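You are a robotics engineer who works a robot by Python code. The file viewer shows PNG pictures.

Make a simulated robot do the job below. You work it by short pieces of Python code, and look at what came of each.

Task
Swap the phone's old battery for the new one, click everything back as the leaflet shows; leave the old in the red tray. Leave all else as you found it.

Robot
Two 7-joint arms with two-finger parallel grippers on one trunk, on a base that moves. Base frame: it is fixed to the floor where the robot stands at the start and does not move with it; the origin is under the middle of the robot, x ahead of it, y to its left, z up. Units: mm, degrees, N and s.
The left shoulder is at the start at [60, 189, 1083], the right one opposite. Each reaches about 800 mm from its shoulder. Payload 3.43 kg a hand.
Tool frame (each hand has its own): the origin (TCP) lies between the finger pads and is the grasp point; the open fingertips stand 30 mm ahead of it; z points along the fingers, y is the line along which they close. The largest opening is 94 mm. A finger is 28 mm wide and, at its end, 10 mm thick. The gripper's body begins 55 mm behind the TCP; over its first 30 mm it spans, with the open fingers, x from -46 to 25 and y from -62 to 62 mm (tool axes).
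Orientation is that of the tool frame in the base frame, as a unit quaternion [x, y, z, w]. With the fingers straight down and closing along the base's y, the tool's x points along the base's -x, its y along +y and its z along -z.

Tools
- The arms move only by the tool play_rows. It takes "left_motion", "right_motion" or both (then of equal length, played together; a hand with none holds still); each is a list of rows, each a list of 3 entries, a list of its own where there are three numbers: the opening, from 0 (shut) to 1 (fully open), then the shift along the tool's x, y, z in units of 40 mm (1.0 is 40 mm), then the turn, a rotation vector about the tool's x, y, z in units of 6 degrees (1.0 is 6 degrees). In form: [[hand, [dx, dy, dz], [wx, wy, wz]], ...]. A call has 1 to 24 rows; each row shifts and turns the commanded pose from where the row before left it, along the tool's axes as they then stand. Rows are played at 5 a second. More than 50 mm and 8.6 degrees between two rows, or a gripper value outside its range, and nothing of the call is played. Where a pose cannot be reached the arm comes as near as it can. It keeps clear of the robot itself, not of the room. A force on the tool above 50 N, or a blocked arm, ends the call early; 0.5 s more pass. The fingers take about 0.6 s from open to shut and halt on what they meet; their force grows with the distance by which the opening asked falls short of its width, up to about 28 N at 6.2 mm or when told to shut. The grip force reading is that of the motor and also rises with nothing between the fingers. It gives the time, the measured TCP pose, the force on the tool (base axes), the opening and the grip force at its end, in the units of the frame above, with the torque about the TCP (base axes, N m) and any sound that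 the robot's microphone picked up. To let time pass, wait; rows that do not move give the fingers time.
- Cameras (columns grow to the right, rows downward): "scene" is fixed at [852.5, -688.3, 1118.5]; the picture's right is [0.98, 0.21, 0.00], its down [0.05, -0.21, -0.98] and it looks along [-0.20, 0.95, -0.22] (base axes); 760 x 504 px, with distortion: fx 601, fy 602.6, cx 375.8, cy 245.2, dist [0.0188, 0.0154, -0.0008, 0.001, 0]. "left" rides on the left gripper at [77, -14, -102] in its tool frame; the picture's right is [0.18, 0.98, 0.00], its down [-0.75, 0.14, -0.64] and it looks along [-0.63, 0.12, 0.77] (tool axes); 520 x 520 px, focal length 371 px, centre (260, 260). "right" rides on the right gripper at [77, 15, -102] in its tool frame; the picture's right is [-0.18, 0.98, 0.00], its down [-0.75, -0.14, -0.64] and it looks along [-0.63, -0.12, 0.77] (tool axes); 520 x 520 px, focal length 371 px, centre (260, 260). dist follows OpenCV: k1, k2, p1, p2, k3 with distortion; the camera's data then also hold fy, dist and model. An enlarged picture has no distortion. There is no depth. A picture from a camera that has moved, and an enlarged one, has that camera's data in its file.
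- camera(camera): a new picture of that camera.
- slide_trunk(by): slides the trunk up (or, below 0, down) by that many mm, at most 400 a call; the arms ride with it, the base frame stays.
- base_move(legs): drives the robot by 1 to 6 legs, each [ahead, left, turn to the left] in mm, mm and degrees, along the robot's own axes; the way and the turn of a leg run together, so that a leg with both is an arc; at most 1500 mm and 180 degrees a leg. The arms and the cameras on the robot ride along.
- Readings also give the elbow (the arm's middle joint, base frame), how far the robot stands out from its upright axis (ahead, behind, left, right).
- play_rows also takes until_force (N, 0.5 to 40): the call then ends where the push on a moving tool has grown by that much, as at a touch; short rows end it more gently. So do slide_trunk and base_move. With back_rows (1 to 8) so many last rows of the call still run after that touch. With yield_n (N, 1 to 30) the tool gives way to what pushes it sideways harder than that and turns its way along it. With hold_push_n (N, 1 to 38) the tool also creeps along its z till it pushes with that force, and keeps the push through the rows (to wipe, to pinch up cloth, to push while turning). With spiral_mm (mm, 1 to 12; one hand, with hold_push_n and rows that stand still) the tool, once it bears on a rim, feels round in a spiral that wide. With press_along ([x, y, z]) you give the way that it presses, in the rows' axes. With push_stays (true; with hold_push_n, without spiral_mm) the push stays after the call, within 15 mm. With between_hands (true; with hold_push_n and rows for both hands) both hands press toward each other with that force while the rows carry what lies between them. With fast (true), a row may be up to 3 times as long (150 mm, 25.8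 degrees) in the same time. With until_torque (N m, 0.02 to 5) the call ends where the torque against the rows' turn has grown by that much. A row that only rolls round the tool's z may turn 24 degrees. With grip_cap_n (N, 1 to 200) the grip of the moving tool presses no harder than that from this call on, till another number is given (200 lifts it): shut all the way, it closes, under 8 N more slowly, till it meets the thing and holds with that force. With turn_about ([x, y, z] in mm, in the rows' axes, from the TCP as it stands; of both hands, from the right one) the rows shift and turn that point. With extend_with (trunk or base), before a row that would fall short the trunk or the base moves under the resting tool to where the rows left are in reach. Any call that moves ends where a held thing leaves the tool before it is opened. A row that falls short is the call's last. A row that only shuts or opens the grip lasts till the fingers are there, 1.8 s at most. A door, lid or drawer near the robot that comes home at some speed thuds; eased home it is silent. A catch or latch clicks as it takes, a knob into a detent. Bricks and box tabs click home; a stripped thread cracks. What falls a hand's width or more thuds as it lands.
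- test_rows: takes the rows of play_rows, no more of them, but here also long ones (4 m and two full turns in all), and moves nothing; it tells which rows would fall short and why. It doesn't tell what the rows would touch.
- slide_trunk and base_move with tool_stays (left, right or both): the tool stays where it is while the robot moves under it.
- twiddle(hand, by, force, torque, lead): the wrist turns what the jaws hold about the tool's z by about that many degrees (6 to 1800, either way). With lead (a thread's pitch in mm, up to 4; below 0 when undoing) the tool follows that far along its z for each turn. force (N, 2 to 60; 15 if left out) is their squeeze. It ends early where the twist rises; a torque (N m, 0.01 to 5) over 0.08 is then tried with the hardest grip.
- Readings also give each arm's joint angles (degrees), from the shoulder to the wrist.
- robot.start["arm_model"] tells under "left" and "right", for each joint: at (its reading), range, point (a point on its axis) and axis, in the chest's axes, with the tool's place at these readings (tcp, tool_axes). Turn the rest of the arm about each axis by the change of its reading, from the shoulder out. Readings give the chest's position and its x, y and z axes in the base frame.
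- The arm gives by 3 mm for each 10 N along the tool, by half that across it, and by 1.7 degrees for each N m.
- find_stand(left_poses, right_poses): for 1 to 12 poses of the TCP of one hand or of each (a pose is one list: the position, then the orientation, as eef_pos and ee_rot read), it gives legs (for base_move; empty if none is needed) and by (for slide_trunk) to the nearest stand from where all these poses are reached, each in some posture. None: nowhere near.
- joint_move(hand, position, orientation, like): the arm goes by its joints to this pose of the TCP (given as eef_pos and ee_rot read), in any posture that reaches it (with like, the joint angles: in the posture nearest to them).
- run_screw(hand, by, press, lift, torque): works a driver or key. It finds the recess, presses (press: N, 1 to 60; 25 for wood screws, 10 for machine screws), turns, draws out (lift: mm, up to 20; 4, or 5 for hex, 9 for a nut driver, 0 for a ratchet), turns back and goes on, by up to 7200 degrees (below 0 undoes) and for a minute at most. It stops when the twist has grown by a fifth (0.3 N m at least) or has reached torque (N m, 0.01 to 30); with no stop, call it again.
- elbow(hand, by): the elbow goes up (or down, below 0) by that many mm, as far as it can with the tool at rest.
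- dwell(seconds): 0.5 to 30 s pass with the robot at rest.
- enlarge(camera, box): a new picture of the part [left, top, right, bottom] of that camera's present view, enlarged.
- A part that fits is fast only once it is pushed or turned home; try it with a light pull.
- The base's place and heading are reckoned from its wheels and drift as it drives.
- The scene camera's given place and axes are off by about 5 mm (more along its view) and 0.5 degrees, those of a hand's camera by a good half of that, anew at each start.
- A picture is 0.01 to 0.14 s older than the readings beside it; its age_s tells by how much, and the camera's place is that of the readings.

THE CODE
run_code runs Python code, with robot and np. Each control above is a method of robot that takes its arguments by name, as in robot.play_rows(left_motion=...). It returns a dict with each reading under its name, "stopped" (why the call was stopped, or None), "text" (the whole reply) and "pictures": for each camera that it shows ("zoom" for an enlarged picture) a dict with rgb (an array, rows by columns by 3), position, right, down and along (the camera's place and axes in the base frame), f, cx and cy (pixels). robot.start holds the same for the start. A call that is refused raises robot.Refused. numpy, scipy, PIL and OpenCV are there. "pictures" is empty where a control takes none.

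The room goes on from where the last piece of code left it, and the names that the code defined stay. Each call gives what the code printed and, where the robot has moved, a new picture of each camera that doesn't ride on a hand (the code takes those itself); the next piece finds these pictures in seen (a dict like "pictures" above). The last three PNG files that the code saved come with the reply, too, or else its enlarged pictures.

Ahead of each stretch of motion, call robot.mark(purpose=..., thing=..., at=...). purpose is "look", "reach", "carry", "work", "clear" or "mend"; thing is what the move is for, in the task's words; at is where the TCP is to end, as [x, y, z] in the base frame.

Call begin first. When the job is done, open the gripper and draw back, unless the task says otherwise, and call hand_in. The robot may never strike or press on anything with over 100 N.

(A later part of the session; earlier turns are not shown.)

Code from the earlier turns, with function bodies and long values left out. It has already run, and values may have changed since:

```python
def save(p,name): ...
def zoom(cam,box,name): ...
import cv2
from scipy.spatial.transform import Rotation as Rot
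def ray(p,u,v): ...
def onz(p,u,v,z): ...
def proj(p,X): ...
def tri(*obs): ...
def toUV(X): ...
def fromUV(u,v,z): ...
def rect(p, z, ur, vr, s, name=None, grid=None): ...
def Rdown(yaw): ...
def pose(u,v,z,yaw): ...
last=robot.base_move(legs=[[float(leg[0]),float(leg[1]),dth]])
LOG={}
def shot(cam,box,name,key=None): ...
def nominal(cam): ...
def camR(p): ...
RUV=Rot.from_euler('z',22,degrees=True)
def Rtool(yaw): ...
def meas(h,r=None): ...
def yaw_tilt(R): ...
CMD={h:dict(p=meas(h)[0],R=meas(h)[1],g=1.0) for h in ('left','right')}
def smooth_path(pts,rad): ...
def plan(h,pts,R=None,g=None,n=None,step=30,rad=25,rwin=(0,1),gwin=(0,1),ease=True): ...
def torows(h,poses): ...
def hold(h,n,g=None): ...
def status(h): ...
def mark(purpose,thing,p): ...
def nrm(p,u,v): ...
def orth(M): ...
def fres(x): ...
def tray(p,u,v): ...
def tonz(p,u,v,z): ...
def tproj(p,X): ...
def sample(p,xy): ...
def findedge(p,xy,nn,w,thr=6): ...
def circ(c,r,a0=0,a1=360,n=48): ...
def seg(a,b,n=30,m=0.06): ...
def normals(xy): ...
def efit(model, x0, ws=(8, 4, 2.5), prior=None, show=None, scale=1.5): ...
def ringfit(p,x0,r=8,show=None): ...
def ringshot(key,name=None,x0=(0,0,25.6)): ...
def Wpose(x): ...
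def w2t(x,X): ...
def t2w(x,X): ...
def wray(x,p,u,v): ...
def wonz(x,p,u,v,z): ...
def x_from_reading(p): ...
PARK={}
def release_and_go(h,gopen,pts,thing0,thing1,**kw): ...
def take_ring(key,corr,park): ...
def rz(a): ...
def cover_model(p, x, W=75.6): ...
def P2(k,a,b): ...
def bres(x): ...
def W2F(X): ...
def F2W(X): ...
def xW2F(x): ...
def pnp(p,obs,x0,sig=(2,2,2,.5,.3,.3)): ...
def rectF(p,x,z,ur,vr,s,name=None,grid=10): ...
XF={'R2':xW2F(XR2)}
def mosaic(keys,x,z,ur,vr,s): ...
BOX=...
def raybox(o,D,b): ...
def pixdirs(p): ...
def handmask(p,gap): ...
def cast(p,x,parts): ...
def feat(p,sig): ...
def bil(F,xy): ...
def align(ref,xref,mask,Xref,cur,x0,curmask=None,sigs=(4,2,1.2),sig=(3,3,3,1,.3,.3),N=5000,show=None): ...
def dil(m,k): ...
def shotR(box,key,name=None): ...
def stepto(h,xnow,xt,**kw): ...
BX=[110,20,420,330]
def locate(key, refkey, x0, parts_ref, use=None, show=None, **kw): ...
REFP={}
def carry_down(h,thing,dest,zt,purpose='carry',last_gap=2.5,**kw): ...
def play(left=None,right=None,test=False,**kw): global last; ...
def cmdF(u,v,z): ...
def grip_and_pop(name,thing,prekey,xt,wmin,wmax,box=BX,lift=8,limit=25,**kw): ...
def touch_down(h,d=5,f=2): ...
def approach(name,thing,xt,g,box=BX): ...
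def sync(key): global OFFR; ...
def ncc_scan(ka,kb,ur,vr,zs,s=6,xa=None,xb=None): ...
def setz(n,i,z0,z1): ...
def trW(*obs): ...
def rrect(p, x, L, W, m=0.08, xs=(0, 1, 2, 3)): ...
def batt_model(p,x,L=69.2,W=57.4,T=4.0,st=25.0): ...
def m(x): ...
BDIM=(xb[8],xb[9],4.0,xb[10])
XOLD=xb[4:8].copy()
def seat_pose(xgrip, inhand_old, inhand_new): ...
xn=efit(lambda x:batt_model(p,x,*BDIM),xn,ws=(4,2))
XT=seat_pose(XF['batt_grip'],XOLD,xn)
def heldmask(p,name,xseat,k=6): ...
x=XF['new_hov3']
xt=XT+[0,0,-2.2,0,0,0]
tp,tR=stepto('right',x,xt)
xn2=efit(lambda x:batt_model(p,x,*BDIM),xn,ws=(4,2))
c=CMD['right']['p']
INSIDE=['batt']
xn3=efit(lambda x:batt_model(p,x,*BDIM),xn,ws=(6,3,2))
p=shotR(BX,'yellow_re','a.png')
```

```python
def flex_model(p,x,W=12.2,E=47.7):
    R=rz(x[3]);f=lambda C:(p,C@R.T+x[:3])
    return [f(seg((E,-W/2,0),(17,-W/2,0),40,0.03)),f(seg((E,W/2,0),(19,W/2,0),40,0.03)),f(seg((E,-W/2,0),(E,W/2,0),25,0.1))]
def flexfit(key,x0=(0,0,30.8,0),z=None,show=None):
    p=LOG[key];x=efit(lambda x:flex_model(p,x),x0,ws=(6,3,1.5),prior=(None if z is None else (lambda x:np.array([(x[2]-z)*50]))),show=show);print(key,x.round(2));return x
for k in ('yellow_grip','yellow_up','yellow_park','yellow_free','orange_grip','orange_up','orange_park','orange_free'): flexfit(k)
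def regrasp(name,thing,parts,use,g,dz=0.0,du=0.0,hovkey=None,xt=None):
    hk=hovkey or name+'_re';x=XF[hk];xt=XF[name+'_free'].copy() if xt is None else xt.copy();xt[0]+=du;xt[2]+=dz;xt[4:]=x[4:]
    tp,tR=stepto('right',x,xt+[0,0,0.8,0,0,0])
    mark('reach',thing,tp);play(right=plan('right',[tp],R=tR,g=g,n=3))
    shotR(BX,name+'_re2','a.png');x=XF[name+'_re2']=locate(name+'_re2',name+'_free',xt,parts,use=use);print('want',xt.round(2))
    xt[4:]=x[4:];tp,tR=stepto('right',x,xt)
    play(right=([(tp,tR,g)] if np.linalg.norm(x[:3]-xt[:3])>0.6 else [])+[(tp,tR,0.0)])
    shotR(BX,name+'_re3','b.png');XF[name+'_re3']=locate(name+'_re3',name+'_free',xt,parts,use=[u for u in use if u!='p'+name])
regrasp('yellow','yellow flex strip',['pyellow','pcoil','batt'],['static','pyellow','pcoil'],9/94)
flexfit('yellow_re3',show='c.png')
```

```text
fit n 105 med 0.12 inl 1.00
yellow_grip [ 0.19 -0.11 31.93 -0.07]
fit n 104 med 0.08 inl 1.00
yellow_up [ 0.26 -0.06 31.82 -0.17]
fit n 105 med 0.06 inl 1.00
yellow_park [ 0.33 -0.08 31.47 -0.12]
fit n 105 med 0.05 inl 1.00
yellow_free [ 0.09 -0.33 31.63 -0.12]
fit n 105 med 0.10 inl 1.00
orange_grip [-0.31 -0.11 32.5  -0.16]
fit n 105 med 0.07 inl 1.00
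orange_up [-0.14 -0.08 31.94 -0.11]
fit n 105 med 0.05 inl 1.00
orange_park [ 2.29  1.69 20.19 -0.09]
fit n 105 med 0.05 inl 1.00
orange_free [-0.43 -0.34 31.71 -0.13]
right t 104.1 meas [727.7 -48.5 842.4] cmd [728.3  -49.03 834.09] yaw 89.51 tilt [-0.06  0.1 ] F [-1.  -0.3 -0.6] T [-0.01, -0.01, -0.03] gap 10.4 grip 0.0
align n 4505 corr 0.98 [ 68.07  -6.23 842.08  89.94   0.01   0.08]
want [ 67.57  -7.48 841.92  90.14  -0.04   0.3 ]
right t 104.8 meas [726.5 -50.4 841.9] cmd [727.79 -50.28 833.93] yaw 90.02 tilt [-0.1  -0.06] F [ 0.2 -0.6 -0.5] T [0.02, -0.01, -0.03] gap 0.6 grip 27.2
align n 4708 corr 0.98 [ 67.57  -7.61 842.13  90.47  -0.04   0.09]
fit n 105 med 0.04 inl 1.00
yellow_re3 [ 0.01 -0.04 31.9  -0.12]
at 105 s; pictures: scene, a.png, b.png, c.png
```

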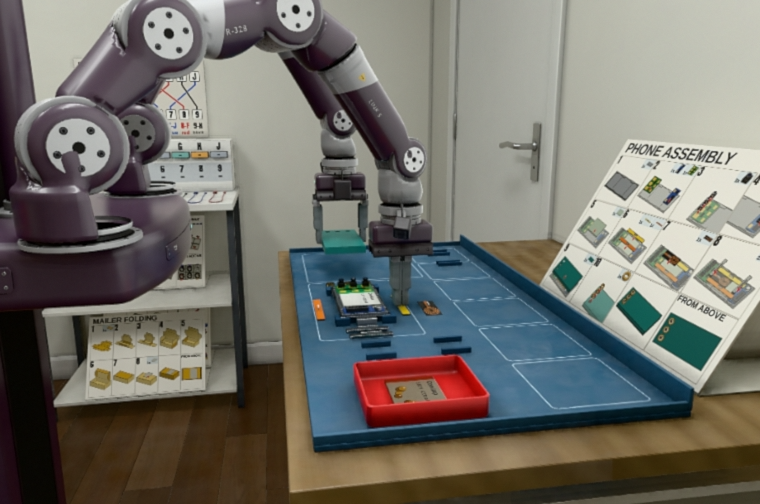

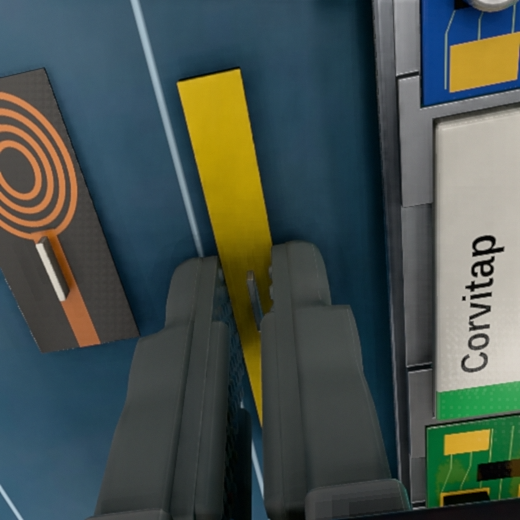

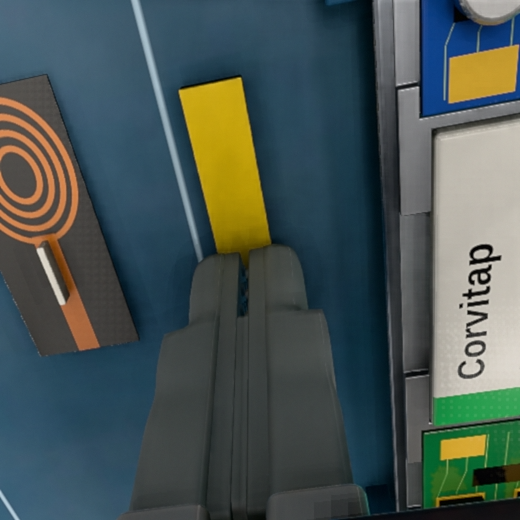

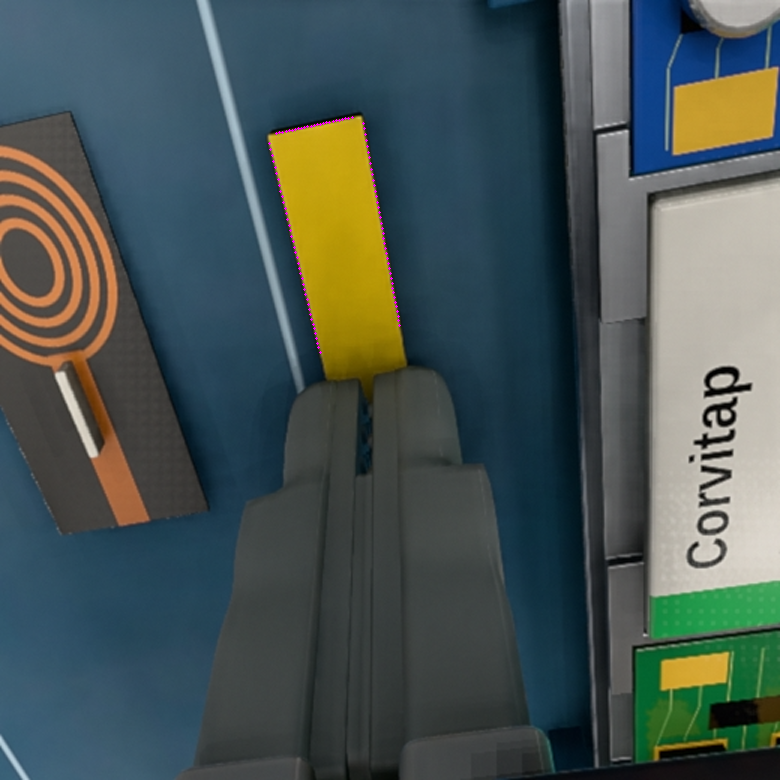

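```python
def where(name,key,x0,XT,show=None):
    p=LOG[key];parts=REFP[name];use=['static']+[n for n in parts if n in INSIDE and n!='batt']
    XF[key]=locate(key,name+'_grip',x0,parts,use=use,extra=heldmask(p,name,XT),show=show)
    print('   error to seat',(XF[key]-XT).round(2));return XF[key]
def line_up(name,thing,XT,key,h):
    x=XF[key];xt=XT+[0,0,h,0,0,0]
    if np.abs(x[4:]-XT[4:]).max()<0.45: xt[4:]=x[4:]
    if abs(x[3]-XT[3])<0.2: xt[3]=x[3]
    tp,tR=stepto('right',x,xt);mark('carry',thing,tp);play(right=plan('right',[tp],R=tR,n=2))
    shotR(BX,key+'b','a.png');return where(name,key+'b',xt,XT)
XT=seat_pose(XF['yellow_grip'],flexfit('yellow_grip'),flexfit('yellow_re3'));print(XT.round(2))
OFFR=np.array([1.7,0.6,-7.7])
carry_down('right','yellow flex strip',cmdF(XT[0],XT[1],XT[2]+5),861,last_gap=0,rad=10,R=Rot.from_euler('z',-0.25,degrees=True)*CMD['right']['R'])
shotR(BX,'yellow_h','a.png');where('yellow','yellow_h',XT+[0,0,5,0,0,0],XT,show='b.png');flexfit('yellow_h')
line_up('yellow','yellow flex strip',XT,'yellow_h',1.6)
shot('scene',[315,268,405,328],'c.png');
```

```text
fit n 105 med 0.12 inl 1.00
yellow_grip [ 0.19 -0.11 31.93 -0.07]
fit n 105 med 0.04 inl 1.00
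yellow_re3 [ 0.01 -0.04 31.9  -0.12]
[ 21.1   -7.14 857.19  89.9   -0.12  -0.18]
right t 106.4 meas [682.  -52.6 862.3] cmd [681.19 -50.1  854.49] yaw 89.51 tilt [-0.1  -0.06] F [ 0.3 -0.4  0.4] T [0.0, -0.02, 0.0] gap 0.6 grip 27.3
align n 4935 corr 0.95 [ 21.51  -9.53 861.37  89.76  -0.03  -0.12]
   error to seat [ 0.41 -2.4   4.18 -0.14  0.09  0.05]
fit n 104 med 0.16 inl 1.00
yellow_h [-0.32 -0.17 33.46 -0.2 ]
right t 107.2 meas [680.3 -49.2 859.6] cmd [680.8  -47.7  851.92] yaw 89.60 tilt [ 0. -0.] F [ 0.1 -0.4  0.8] T [0.01, -0.01, 0.02] gap 0.6 grip 27.7
align n 4604 corr 0.96 [ 20.5   -6.36 859.82  89.79  -0.05  -0.13]
   error to seat [-0.59  0.78  2.62 -0.11  0.07  0.05]
at 107 s; pictures: scene, b.png, a.png, c.png
```

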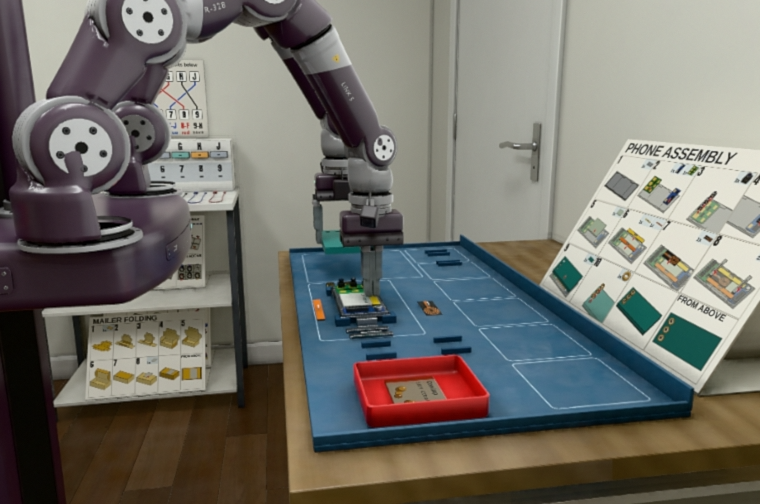

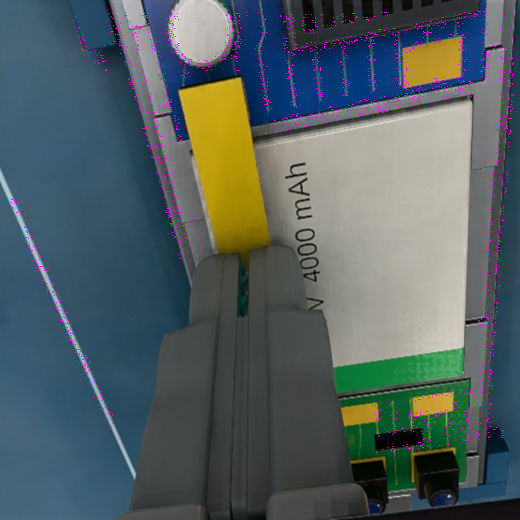

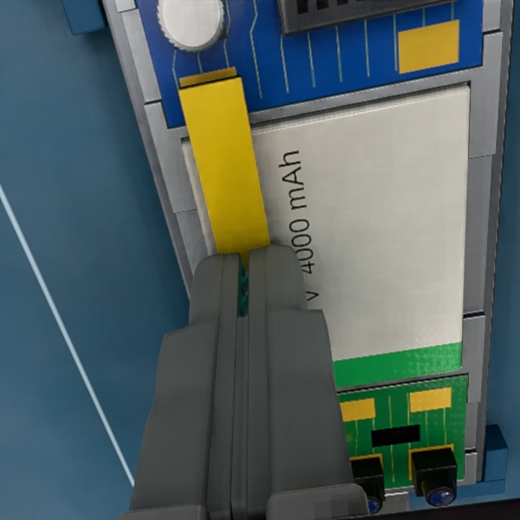

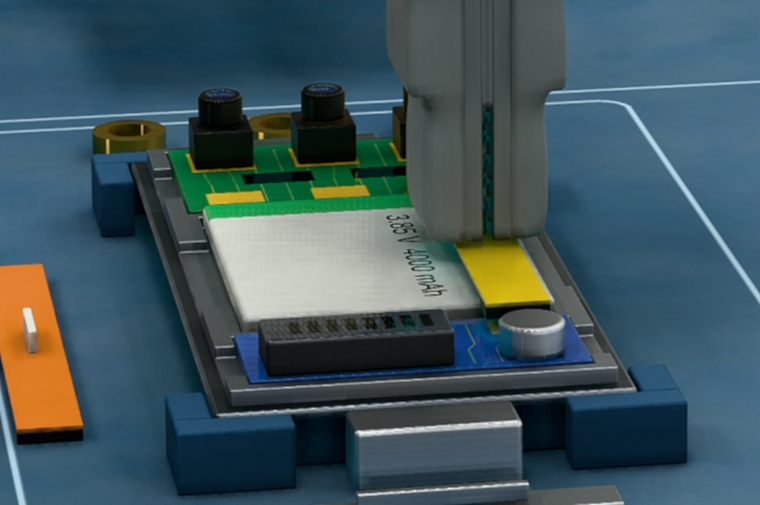

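```python
def press(name,thing,XT,key,depth=3.0):
    x=XF[key];xt=XT.copy();xt[3:]=x[3:];tp,tR=stepto('right',x,xt)
    mark('work',thing,tp);r=play(right=plan('right',[tp,tp+[0,0,-depth]],n=3,ease=False,rad=0.01))
    shotR(BX,key+'p','b.png');where(name,key+'p',XT,XT);shot('scene',[315,268,405,328],'c.png');return r
x=line_up('yellow','yellow flex strip',XT,'yellow_hb',1.2)
if np.abs((x-XT)[:2]).max()<0.6: press('yellow','yellow flex strip',XT,'yellow_hbb')
```

```text
right t 108.0 meas [679.5 -50.5 858.6] cmd [681.38 -48.48 850.5 ] yaw 89.51 tilt [ 0. -0.] F [0.9 0.1 1.2] T [0.0, -0.01, 0.05] gap 0.6 grip 27.0
align n 4731 corr 0.96 [ 20.36  -6.92 858.59  89.78  -0.    -0.16]
   error to seat [-0.73  0.21  1.4  -0.13  0.12  0.01]
at 108 s; pictures: scene, a.png
```

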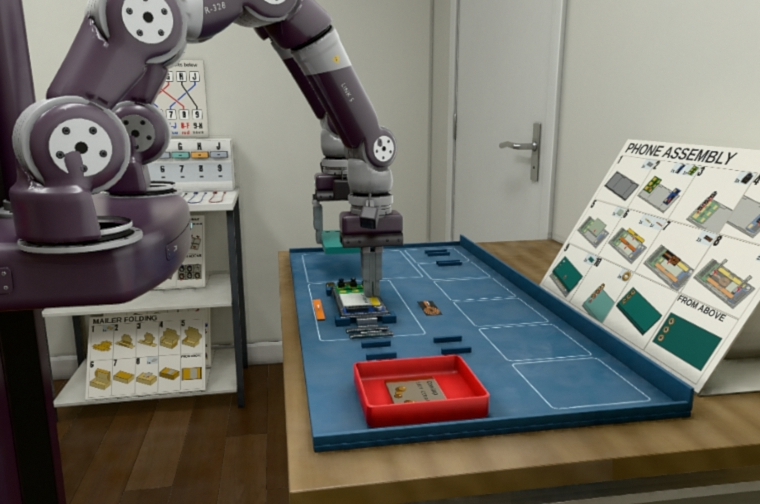

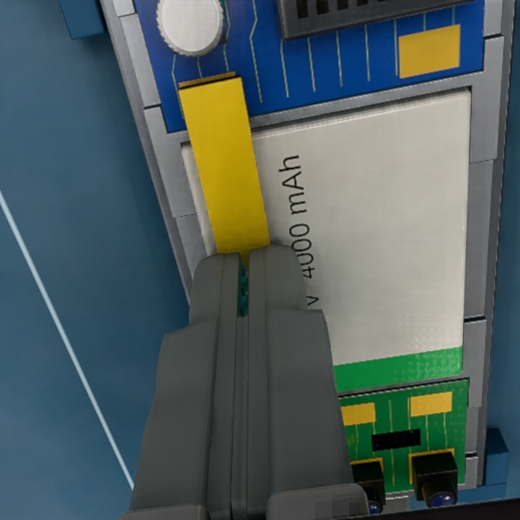

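```python
press('yellow','yellow flex strip',XT,'yellow_hbb',2.5);
```

```text
right t 108.7 meas [680.7 -50.4 857.9] cmd [682.12 -48.7  846.6 ] yaw 89.44 tilt [ 0.16 -0.03] F [ 0.  -1.   6.8] T [-0.04, 0.0, -0.02] gap 0.6 grip 27.2
  > heard: snap
align n 4751 corr 0.97 [ 20.95  -7.33 857.58  89.78   0.02  -0.28]
   error to seat [-0.14 -0.2   0.38 -0.13  0.15 -0.11]
at 109 s; pictures: scene, b.png, c.png
```

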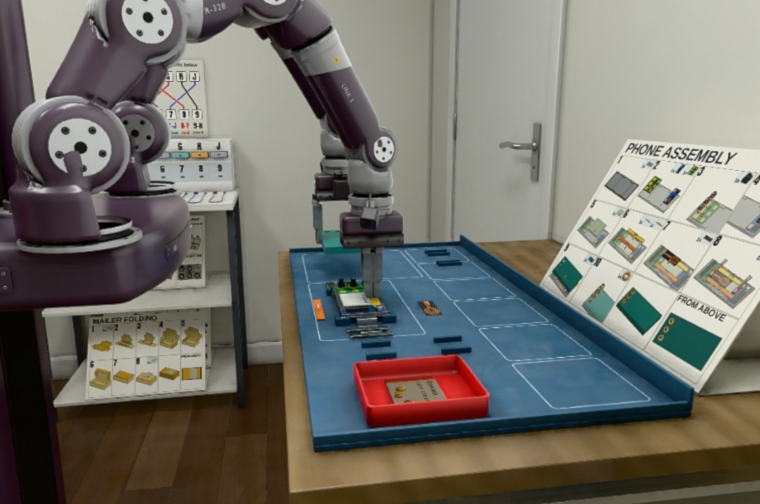

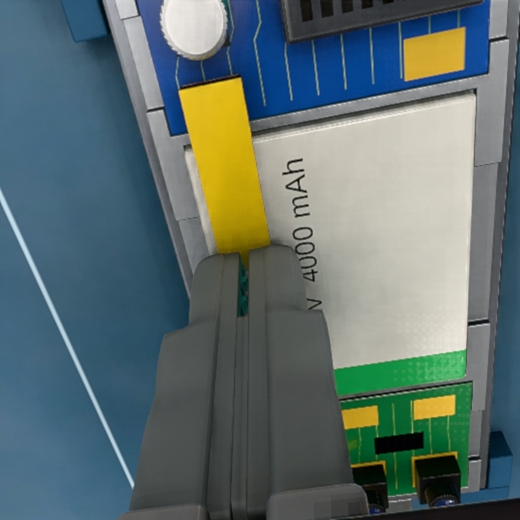

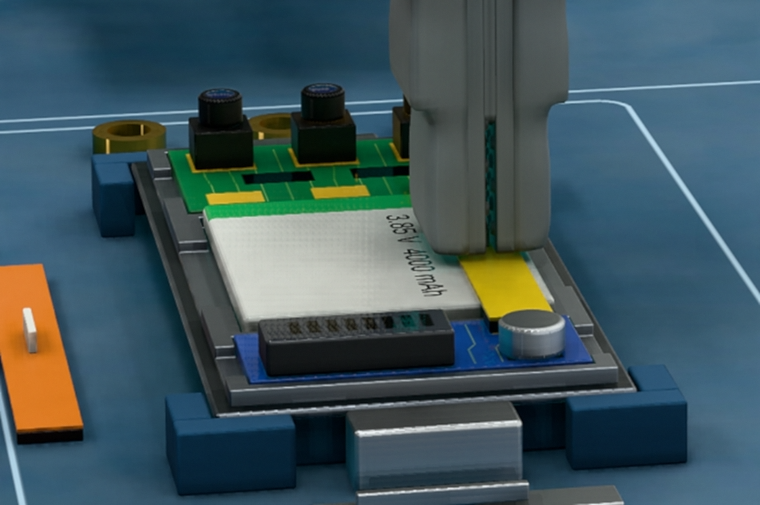

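```python
def tug(h,thing,pull=2.0,k=2.55):
    F=RUV.inv().apply(last[h+'_contact_force'])[2];c=CMD[h]['p'];d=(F+pull)/k
    mark('work',thing,c+[0,0,d]);return play(**{h:plan(h,[c+[0,0,d]],n=2,ease=False)})
tug('right','yellow flex strip')
shotR(BX,'yellow_t','a.png');where('yellow','yellow_t',XT,XT);flexfit('yellow_t')
```

```text
right t 109.2 meas [680.8 -50.3 857.9] cmd [682.12 -48.7  850.05] yaw 89.44 tilt [ 0.06 -0.1 ] F [ 0.9 -2.6  2.6] T [-0.08, -0.04, 0.04] gap 0.6 grip 27.7
align n 4752 corr 0.97 [ 21.03  -7.31 857.58  89.75  -0.01  -0.15]
   error to seat [-0.07 -0.17  0.39 -0.15  0.12  0.03]
fit n 105 med 0.13 inl 1.00
yellow_t [-0.4  -0.19 33.63 -0.19]
at 109 s; pictures: scene, a.png
```

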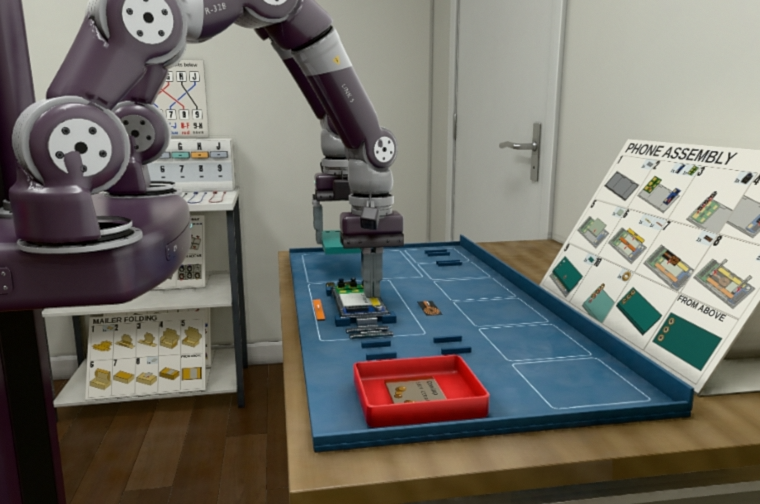

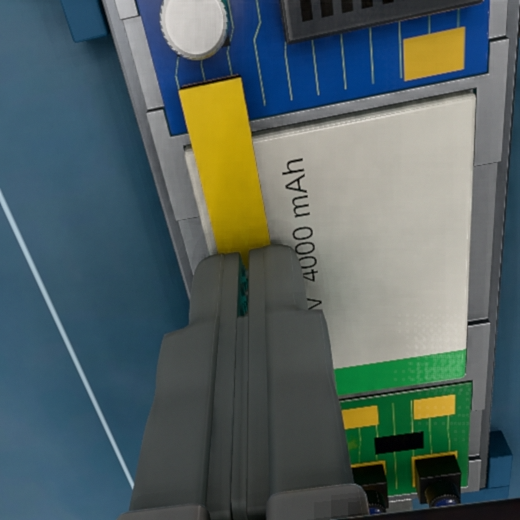

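```python
tug('right','yellow flex strip',pull=1.8)
shotR(BX,'yellow_t','a.png');where('yellow','yellow_t',XT,XT);
```

```text
right t 110.0 meas [680.8 -50.3 857.9] cmd [682.12 -48.7  851.77] yaw 89.44 tilt [-0.1  -0.06] F [ 0.3 -2.4 -0.2] T [-0.05, -0.05, 0.01] gap 0.6 grip 28.2
align n 4755 corr 0.97 [ 21.05  -7.28 857.6   89.78  -0.06  -0.1 ]
   error to seat [-0.04 -0.15  0.41 -0.13  0.07  0.08]
at 110 s; pictures: scene, a.png
```

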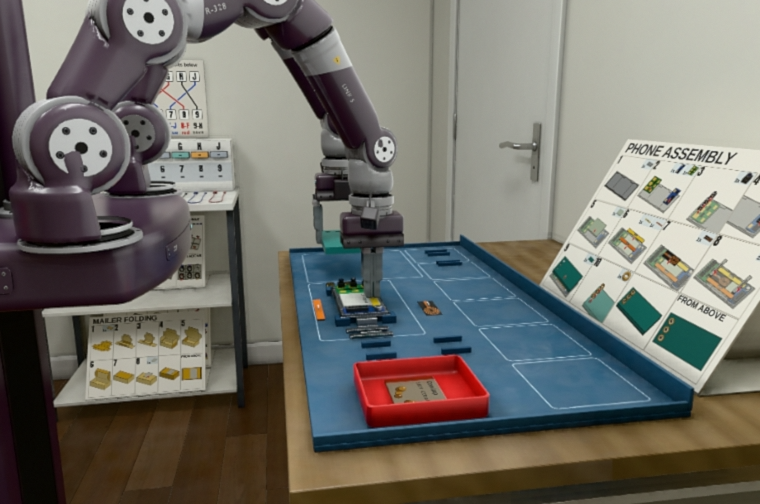

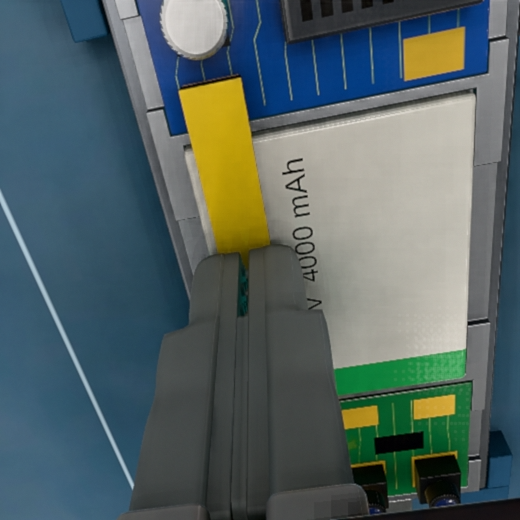

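```python
INSIDE=['batt','yellow']
mark('clear','yellow flex strip',CMD['right']['p']);play(right=hold('right',1,10/94))
OFFR=np.array([1.8,1.0,-7.5])
xf=XF['orange_free']
carry_down('right','orange flex strip',cmdF(xf[0],xf[1],xf[2]+8),862,purpose='reach',last_gap=0,rad=10,R=Rot.from_euler('z',0.15,degrees=True)*CMD['right']['R'])
p=shotR(BX,'orange_re','a.png')
XF['orange_re']=locate('orange_re','orange_free',xf+[0,0,8,0,0,0],['porange','batt','yellow'],use=['static','porange']);print(xf.round(2))
regrasp('orange','orange flex strip',['porange','batt','yellow'],['static','porange'],9/94)
flexfit('orange_re3');shot('scene',[315,268,405,328],'c.png');
```

```text
right t 110.5 meas [680.  -48.  858.8] cmd [682.12 -48.7  851.77] yaw 89.60 tilt [-0.1  -0.06] F [ 0.1 -0.  -0.2] T [0.01, -0.02, 0.01] gap 9.0 grip 0.0
  > left_mean force: [-0.07, -0.07, -0.1]
  > right_mean force: [0.32, -0.69, 0.05]
right t 112.1 meas [593.6 -49.4 847.8] cmd [595.46 -48.55 842.46] yaw 89.44 tilt [-0.1  -0.06] F [0.7 0.7 0.1] T [-0.02, -0.03, 0.01] gap 9.0 grip 0.1
align n 4837 corr 0.96 [-65.2   -6.48 848.4   89.99  -0.14  -0.05]
[-64.74  -6.66 841.96  89.96   0.01  -0.14]
right t 113.0 meas [594.5 -51.  842. ] cmd [595.91 -48.72 836.82] yaw 89.60 tilt [-0.19 -0.13] F [-1.1 -0.9 -0.2] T [0.01, 0.0, 0.01] gap 9.0 grip 0.1
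align n 4895 corr 0.97 [-64.36  -6.91 844.08  90.    -0.07   0.22]
want [-64.74  -6.66 841.96  89.96  -0.14  -0.05]
right t 113.7 meas [593.8 -50.3 840.9] cmd [595.53 -48.46 834.69] yaw 89.60 tilt [ 0.38 -0.16] F [0.4 1.1 0.7] T [-0.04, -0.03, -0.03] gap 0.5 grip 27.9
align n 4746 corr 0.98 [-64.7   -6.74 841.88  90.02  -0.25  -0.39]
fit n 105 med 0.09 inl 1.00
orange_re3 [ 1.49  1.04 24.56  0.2 ]
at 114 s; pictures: scene, a.png, b.png, c.png
```

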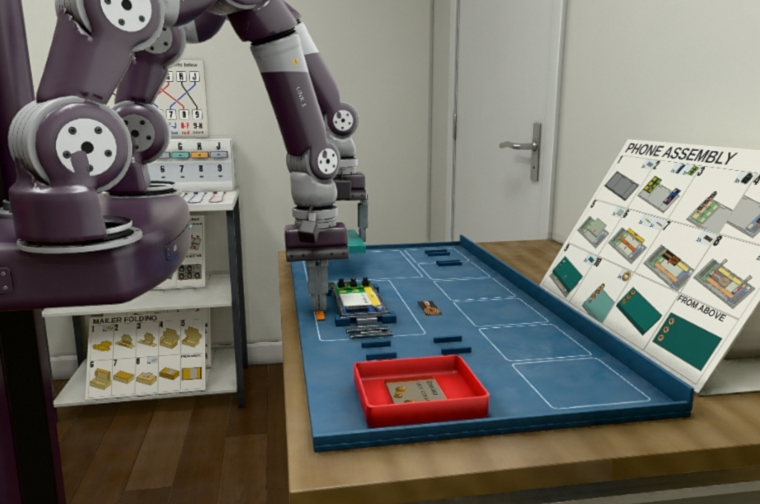

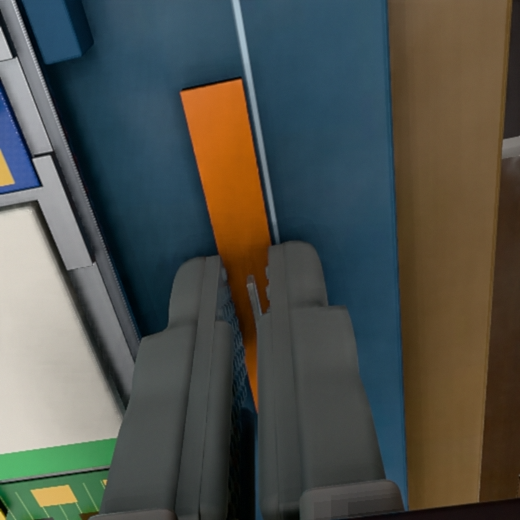

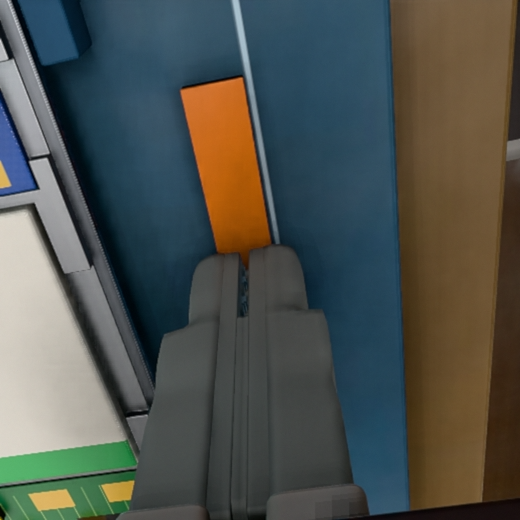

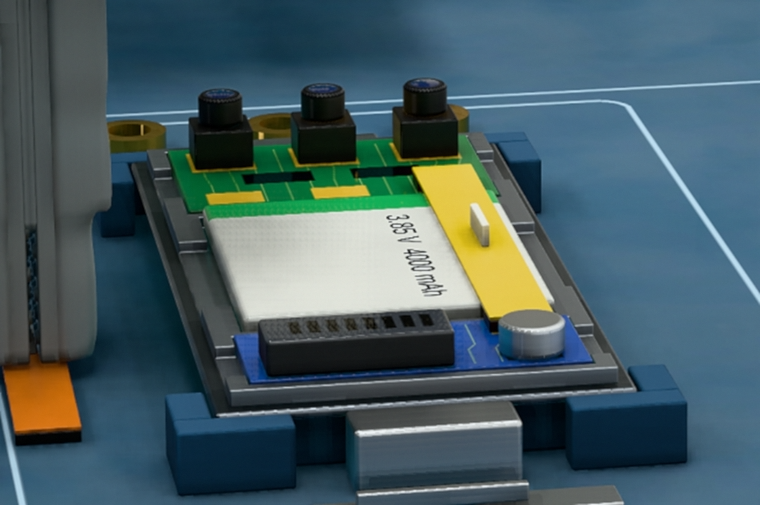

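```python
def flexfit(key,x0=(0,0,31.9,0),z=31.9,ws=(2.2,1.5),show=None):
    p=LOG[key];x=efit(lambda x:flex_model(p,x),x0,ws=ws,prior=(None if z is None else (lambda x:np.array([(x[2]-z)*50]))),show=show);print(key,x.round(2));return x
def sshift(ka,kb,box):
    l,t,r,b=box;A=feat(LOG[ka],1.2)[t:b,l:r].astype('f');B=feat(LOG[kb],1.2)[t-6:b+6,l-6:r+6].astype('f')
    m=cv2.matchTemplate(B,A,cv2.TM_CCORR_NORMED);i,j=np.unravel_index(m.argmax(),m.shape);i=np.clip(i,1,11);j=np.clip(j,1,11)
    sub=lambda a,b_,c:0.5*(a-c)/(a-2*b_+c)
    return round(float(j-6+sub(*m[i,j-1:j+2])),2),round(float(i-6+sub(*m[i-1:i+2,j])),2),round(float(m.max()),2)
shot('scene',[315,268,405,328],None,'Snow')
print('yellow vs before (px, 5.8/mm)',sshift('orange_upS','Snow',(405,158,490,185)),sshift('orange_upS','Snow',(462,196,498,252)),sshift('orange_upS','Snow',(478,305,530,335)))
XT=seat_pose(XF['orange_grip'],flexfit('orange_grip'),flexfit('orange_re3'));print(XT.round(2))
OFFR=np.array([1.7,1.0,-7.3])
carry_down('right','orange flex strip',cmdF(XT[0],XT[1],XT[2]+4.5),861,last_gap=0,rad=10)
shotR(BX,'orange_h','a.png');XT=seat_pose(XF['orange_grip'],flexfit('orange_grip'),flexfit('orange_h'));where('orange','orange_h',XT+[0,0,5,0,0,0],XT)
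x=line_up('orange','orange flex strip',XT,'orange_h',1.6)
```

```text
yellow vs before (px, 5.8/mm) (0.07, 0.02, 0.95) (-0.12, -0.11, 0.9) (0.1, 0.01, 0.98)
fit n 81 med 0.07 inl 1.00
orange_grip [-0.18 -0.04 31.9  -0.07]
fit n 106 med 0.05 inl 1.00
orange_re3 [-0.02 -0.17 31.9   0.38]
[-21.27  -7.14 857.26  90.26   0.03  -0.16]
right t 115.0 meas [637.9 -50.  860.4] cmd [638.83 -49.38 854.46] yaw 89.44 tilt [-0.06 -0.32] F [-0.6 -0.2 -0.3] T [0.01, 0.05, 0.0] gap 0.5 grip 28.2
fit n 81 med 0.07 inl 1.00
orange_grip [-0.18 -0.04 31.9  -0.07]
fit n 106 med 0.19 inl 1.00
orange_h [-0.06  0.01 31.9   0.2 ]
align n 4789 corr 0.96 [-21.59  -7.58 860.38  89.84  -0.24   0.04]
   error to seat [-0.5  -0.4   3.12 -0.24 -0.27  0.21]
right t 115.7 meas [637.4 -51.3 859.8] cmd [639.34 -48.98 852.93] yaw 89.51 tilt [ 0.19 -0.29] F [ 0.1  0.9 -0.9] T [0.02, -0.02, -0.01] gap 0.5 grip 28.2
align n 4810 corr 0.95 [-21.81  -7.91 859.89  89.84  -0.18  -0.09]
   error to seat [-0.73 -0.73  2.63 -0.24 -0.21  0.07]
at 116 s; pictures: scene, a.png
```

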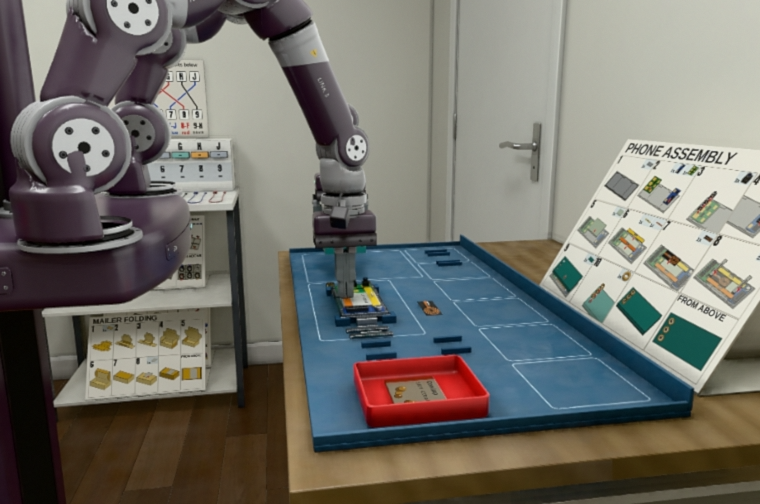

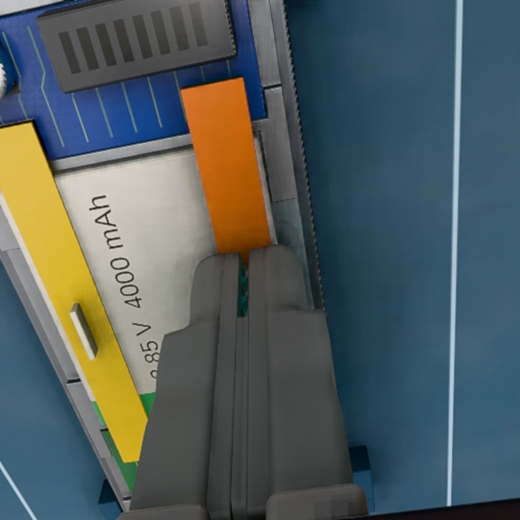

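```python
def press(name,thing,XT,key,depth=2.5,gain=1.0):
    x=XF[key];xt=XT.copy();xt[4:]=x[4:];xt[:2]=x[:2]+gain*(XT[:2]-x[:2]);tp,tR=stepto('right',x,xt);R=tR;g=CMD['right']['g']
    h=min(1.3,max(0.3,(x[2]-XT[2])*0.6))
    mark('work',thing,tp);r=play(right=[(tp+[0,0,h],R,g),(tp+[0,0,-0.3],R,g),(tp+[0,0,-depth],R,g)])
    shotR(BX,key+'p','b.png');where(name,key+'p',XT,XT);shot('scene',[315,268,405,328],'c.png');return r
r=press('orange','orange flex strip',XT,'orange_hb',2.8)
```

```text
right t 116.5 meas [638.3 -50.3 856.7] cmd [640.07 -48.26 847.5 ] yaw 90.02 tilt [ 0.19 -0.29] F [ 0.  -2.1  7.8] T [-0.07, -0.05, -0.01] gap 0.5 grip 28.1
  > heard: snap
align n 4664 corr 0.97 [-21.05  -7.02 856.9   90.33  -0.24  -0.01]
   error to seat [ 0.04  0.16 -0.36  0.25 -0.28  0.16]
at 117 s; pictures: scene, b.png, c.png
```

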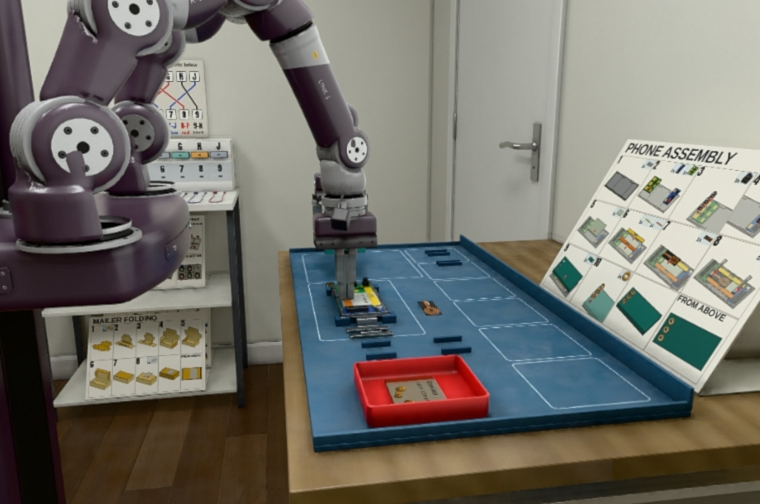

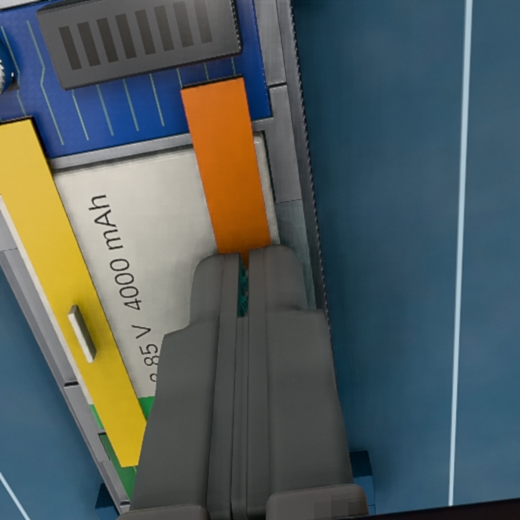

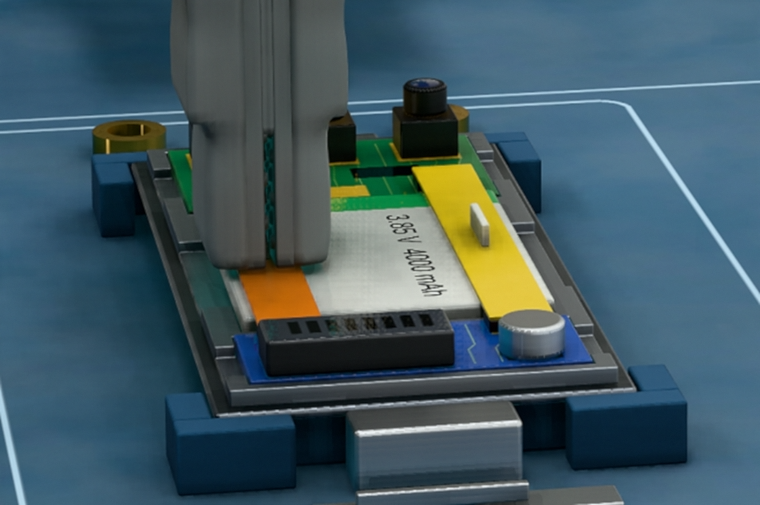

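```python
def tug(h,thing,extra=2.7,k=2.55):
    F=RUV.inv().apply(last[h+'_contact_force'])[2];c=CMD[h]['p'];d=F/k+extra
    mark('work',thing,c+[0,0,d]);return play(**{h:plan(h,[c+[0,0,d]],n=2,ease=False)})
r=tug('right','orange flex strip')
shotR(BX,'orange_t');x=where('orange','orange_t',XT,XT)
if 'pop' not in r['text'] and x[2]-XT[2]<0.4:
    INSIDE=['batt','yellow','orange']
    mark('clear','orange flex strip',CMD['right']['p']);play(right=hold('right',1,10/94))
    RLEV=CMD['right']['R']
    XC=XF['coil_free']+[0,0.6,-0.75,0,-1.16,0]
    Rt=Rot.from_euler('x',-1.16,degrees=True)*PARK['coilR']
    carry_down('right','coil',cmdF(XC[0],XC[1],XC[2]+8),862,purpose='reach',last_gap=0,rad=10,R=Rt,rwin=(0.3,0.9))
    p=shotR(BX,'coil_re','a.png')
    XF['coil_re']=locate('coil_re','coil_free',XC+[0,0,8,0,0,0],['pcoil'],use=['static','pcoil'],show='b.png');print(XC.round(2))
    shot('scene',[315,268,405,328],'c.png','Snow')
    print('orange vs before',sshift('coil_upS','Snow',(200,170,275,190)),sshift('coil_upS','Snow',(248,210,275,262)))
```

```text
right t 117.4 meas [637.7 -48.2 860.4] cmd [640.07 -48.26 853.26] yaw 90.17 tilt [ 0.19 -0.28] F [ 0.3 -0.7 -0.4] T [-0.04, 0.02, 0.0] gap 0.5 grip 27.7
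  > heard: pop
align n 4523 corr 0.96 [-21.44  -6.23 859.4   90.34  -0.25  -0.08]
   error to seat [-0.35  0.94  2.15  0.26 -0.28  0.09]
at 117 s; pictures: scene, 321_zoom.png
```

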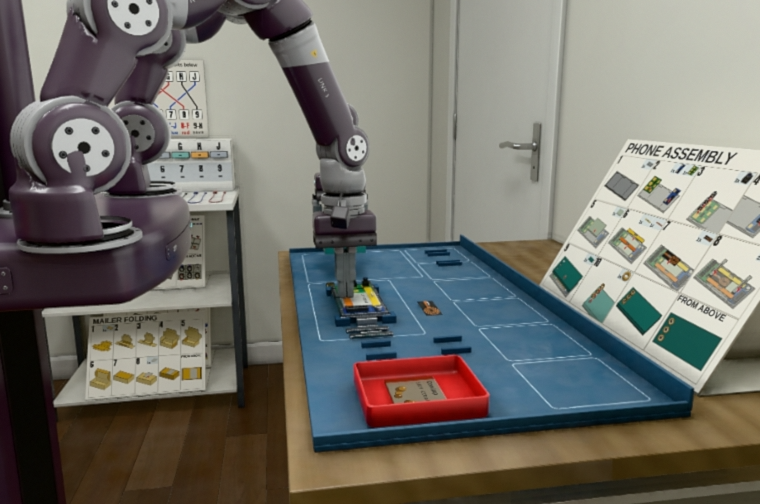

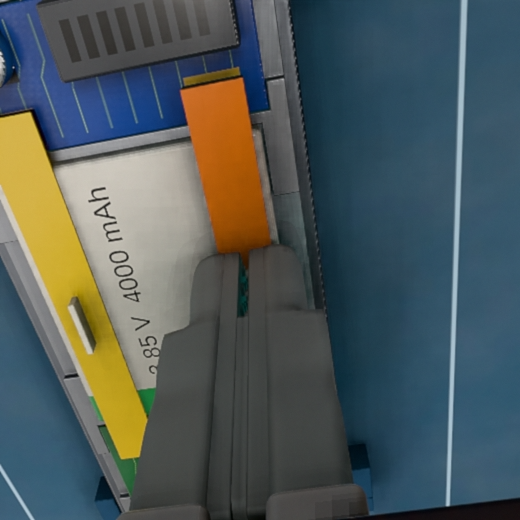

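```python
x=XF['orange_t'];xt=XT+[0,0,2.0,0,0,0];xt[3:]=x[3:];tp,tR=stepto('right',x,xt);c=CMD['right']['p']
mark('mend','orange flex strip',tp)
play(right=[(np.r_[(c[:2]+tp[:2])/2,c[2]+4],tR,0.0),(tp+[0,0,1.5],tR,0.0),(tp,tR,0.0)])
shotR(BX,'orange_h2','a.png');XT=seat_pose(XF['orange_grip'],flexfit('orange_grip'),flexfit('orange_h2'));x=where('orange','orange_h2',xt,XT)
ZSEAT=CMD['right']['p'][2]-(x[2]-XT[2])
r=press('orange','orange flex strip',XT,'orange_h2',3.2)
```

```text
right t 118.2 meas [638.8 -51.1 860.7] cmd [640.41 -49.2  853.11] yaw 90.17 tilt [ 0.19 -0.28] F [-0.5 -0.7 -0.3] T [-0.02, 0.01, 0.01] gap 0.5 grip 28.4
fit n 81 med 0.07 inl 1.00
orange_grip [-0.18 -0.04 31.9  -0.07]
fit n 105 med 0.18 inl 1.00
orange_h2 [-0.07  0.07 31.9   0.07]
align n 4859 corr 0.95 [-20.35  -8.2  860.15  90.35  -0.19   0.  ]
   error to seat [ 0.68 -1.    2.9   0.41 -0.22  0.17]
right t 119.2 meas [637.9 -49.3 857.3] cmd [639.74 -48.2  847.02] yaw 89.44 tilt [ 0.1  -0.35] F [-0.3 -4.1  8.3] T [-0.15, -0.01, -0.03] gap 0.5 grip 28.0
  > heard: snap
align n 4661 corr 0.99 [-21.12  -7.   856.8   89.82  -0.28  -0.08]
   error to seat [-0.09  0.19 -0.45 -0.12 -0.32  0.08]
at 119 s; pictures: scene, a.png, b.png, c.png
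```

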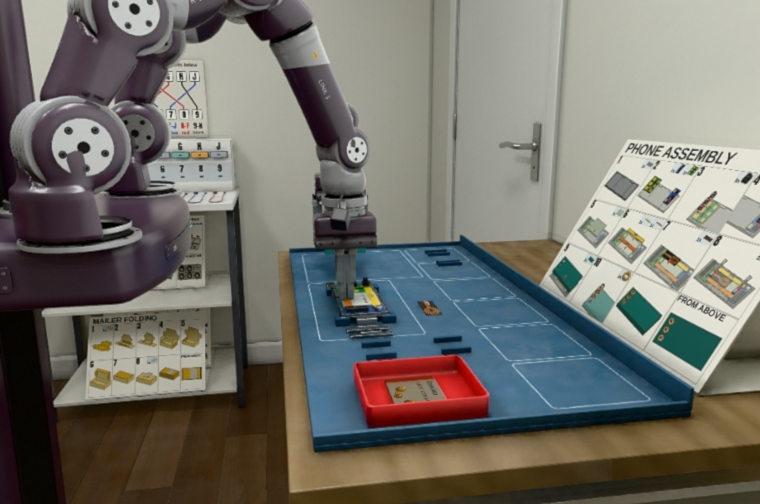

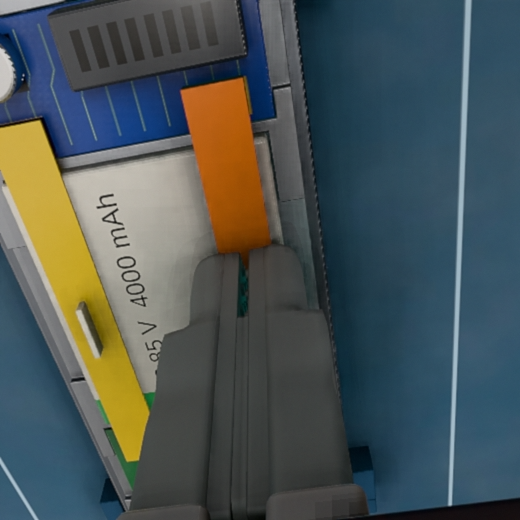

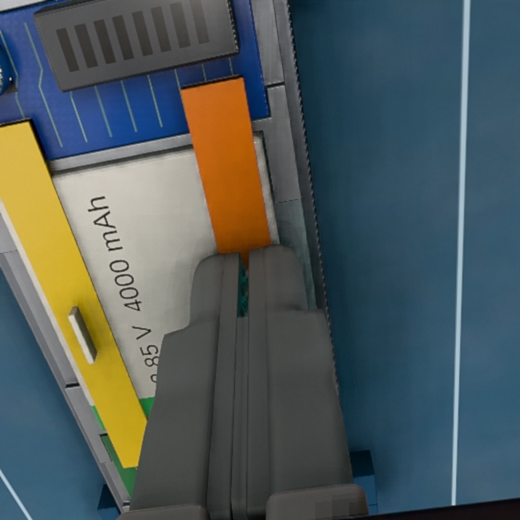

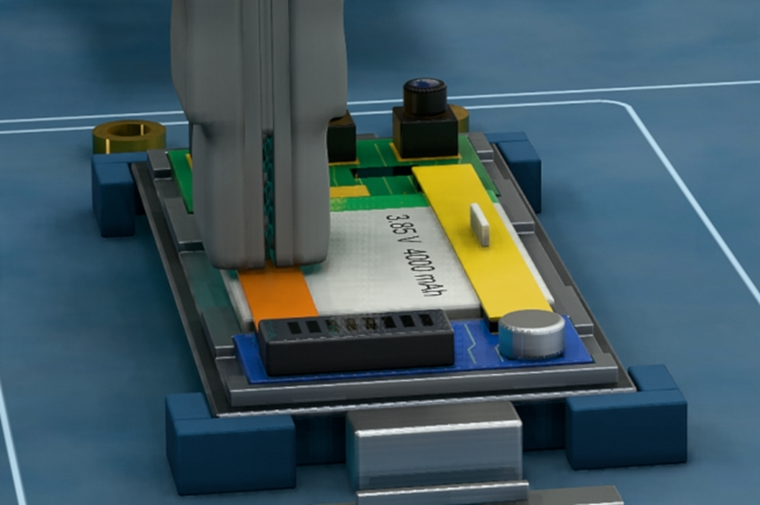

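```python
def ease(h,thing,z,kl=7.0):
    F=RUV.inv().apply(last[h+'_contact_force']);c=CMD[h]['p'];t=np.r_[c[:2]+np.clip(F[:2]/kl,-0.7,0.7),z]
    mark('work',thing,t);return play(**{h:plan(h,[t],n=2,ease=False)})
r=ease('right','orange flex strip',ZSEAT+0.3)
shotR(BX,'orange_t');x=where('orange','orange_t',XT,XT)
if 'pop' not in r['text'] and x[2]-XT[2]<0.4:
    INSIDE=['batt','yellow','orange']
    mark('clear','orange flex strip',CMD['right']['p']);play(right=hold('right',1,10/94))
    RLEV=CMD['right']['R']
    XC=XF['coil_free']+[0,0.6,-0.75,0,-1.16,0]
    Rt=Rot.from_euler('x',-1.16,degrees=True)*PARK['coilR']
    OFFR=np.array([1.2,1.0,-7.0])
    carry_down('right','coil',cmdF(XC[0],XC[1],XC[2]+8),862,purpose='reach',last_gap=0,rad=10,R=Rt,rwin=(0.3,0.9))
    p=shotR(BX,'coil_re','a.png')
    XF['coil_re']=locate('coil_re','coil_free',XC+[0,0,8,0,0,0],['pcoil'],use=['static','pcoil'],show='b.png');print(XC.round(2))
    shot('scene',[315,268,405,328],'c.png','Snow')
    print('orange vs before',sshift('coil_upS','Snow',(200,170,275,190)),sshift('coil_upS','Snow',(248,210,275,262)))
```

```text
right t 119.8 meas [637.8 -49.4 857.4] cmd [639.71 -48.78 850.52] yaw 89.44 tilt [ 0.1  -0.35] F [ 1.2  0.5 -1. ] T [0.04, -0.02, 0.0] gap 0.5 grip 27.2
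align n 4670 corr 0.99 [-21.08  -7.03 856.9   89.83  -0.28  -0.01]
   error to seat [-0.05  0.16 -0.36 -0.11 -0.31  0.15]
right t 120.5 meas [637.7 -49.7 857.4] cmd [639.71 -48.78 850.52] yaw 89.44 tilt [ 0.1  -0.35] F [0.7 0.3 0. ] T [-0.02, 0.0, -0.02] gap 10.8 grip 0.0
  > left_mean force: [-0.02, 0.17, -0.31]
  > right_mean force: [0.17, 0.24, 0.11]
right t 122.7 meas [771.5 -71.5 846.1] cmd [771.55 -69.37 841.08] yaw 89.86 tilt [0.02 2.64] F [ 0.3 -0.2 -0.4] T [-0.01, 0.01, -0.05] gap 10.8 grip 0.1
align n 4894 corr 1.00 [113.52 -27.06 846.43  90.49   2.74  -0.07]
[112.11 -26.09 840.08  90.68   2.6   -0.14]
orange vs before (1.66, -0.03, 0.94) (0.16, -0.08, 0.95)
at 123 s; pictures: scene, a.png, b.png, c.png
```

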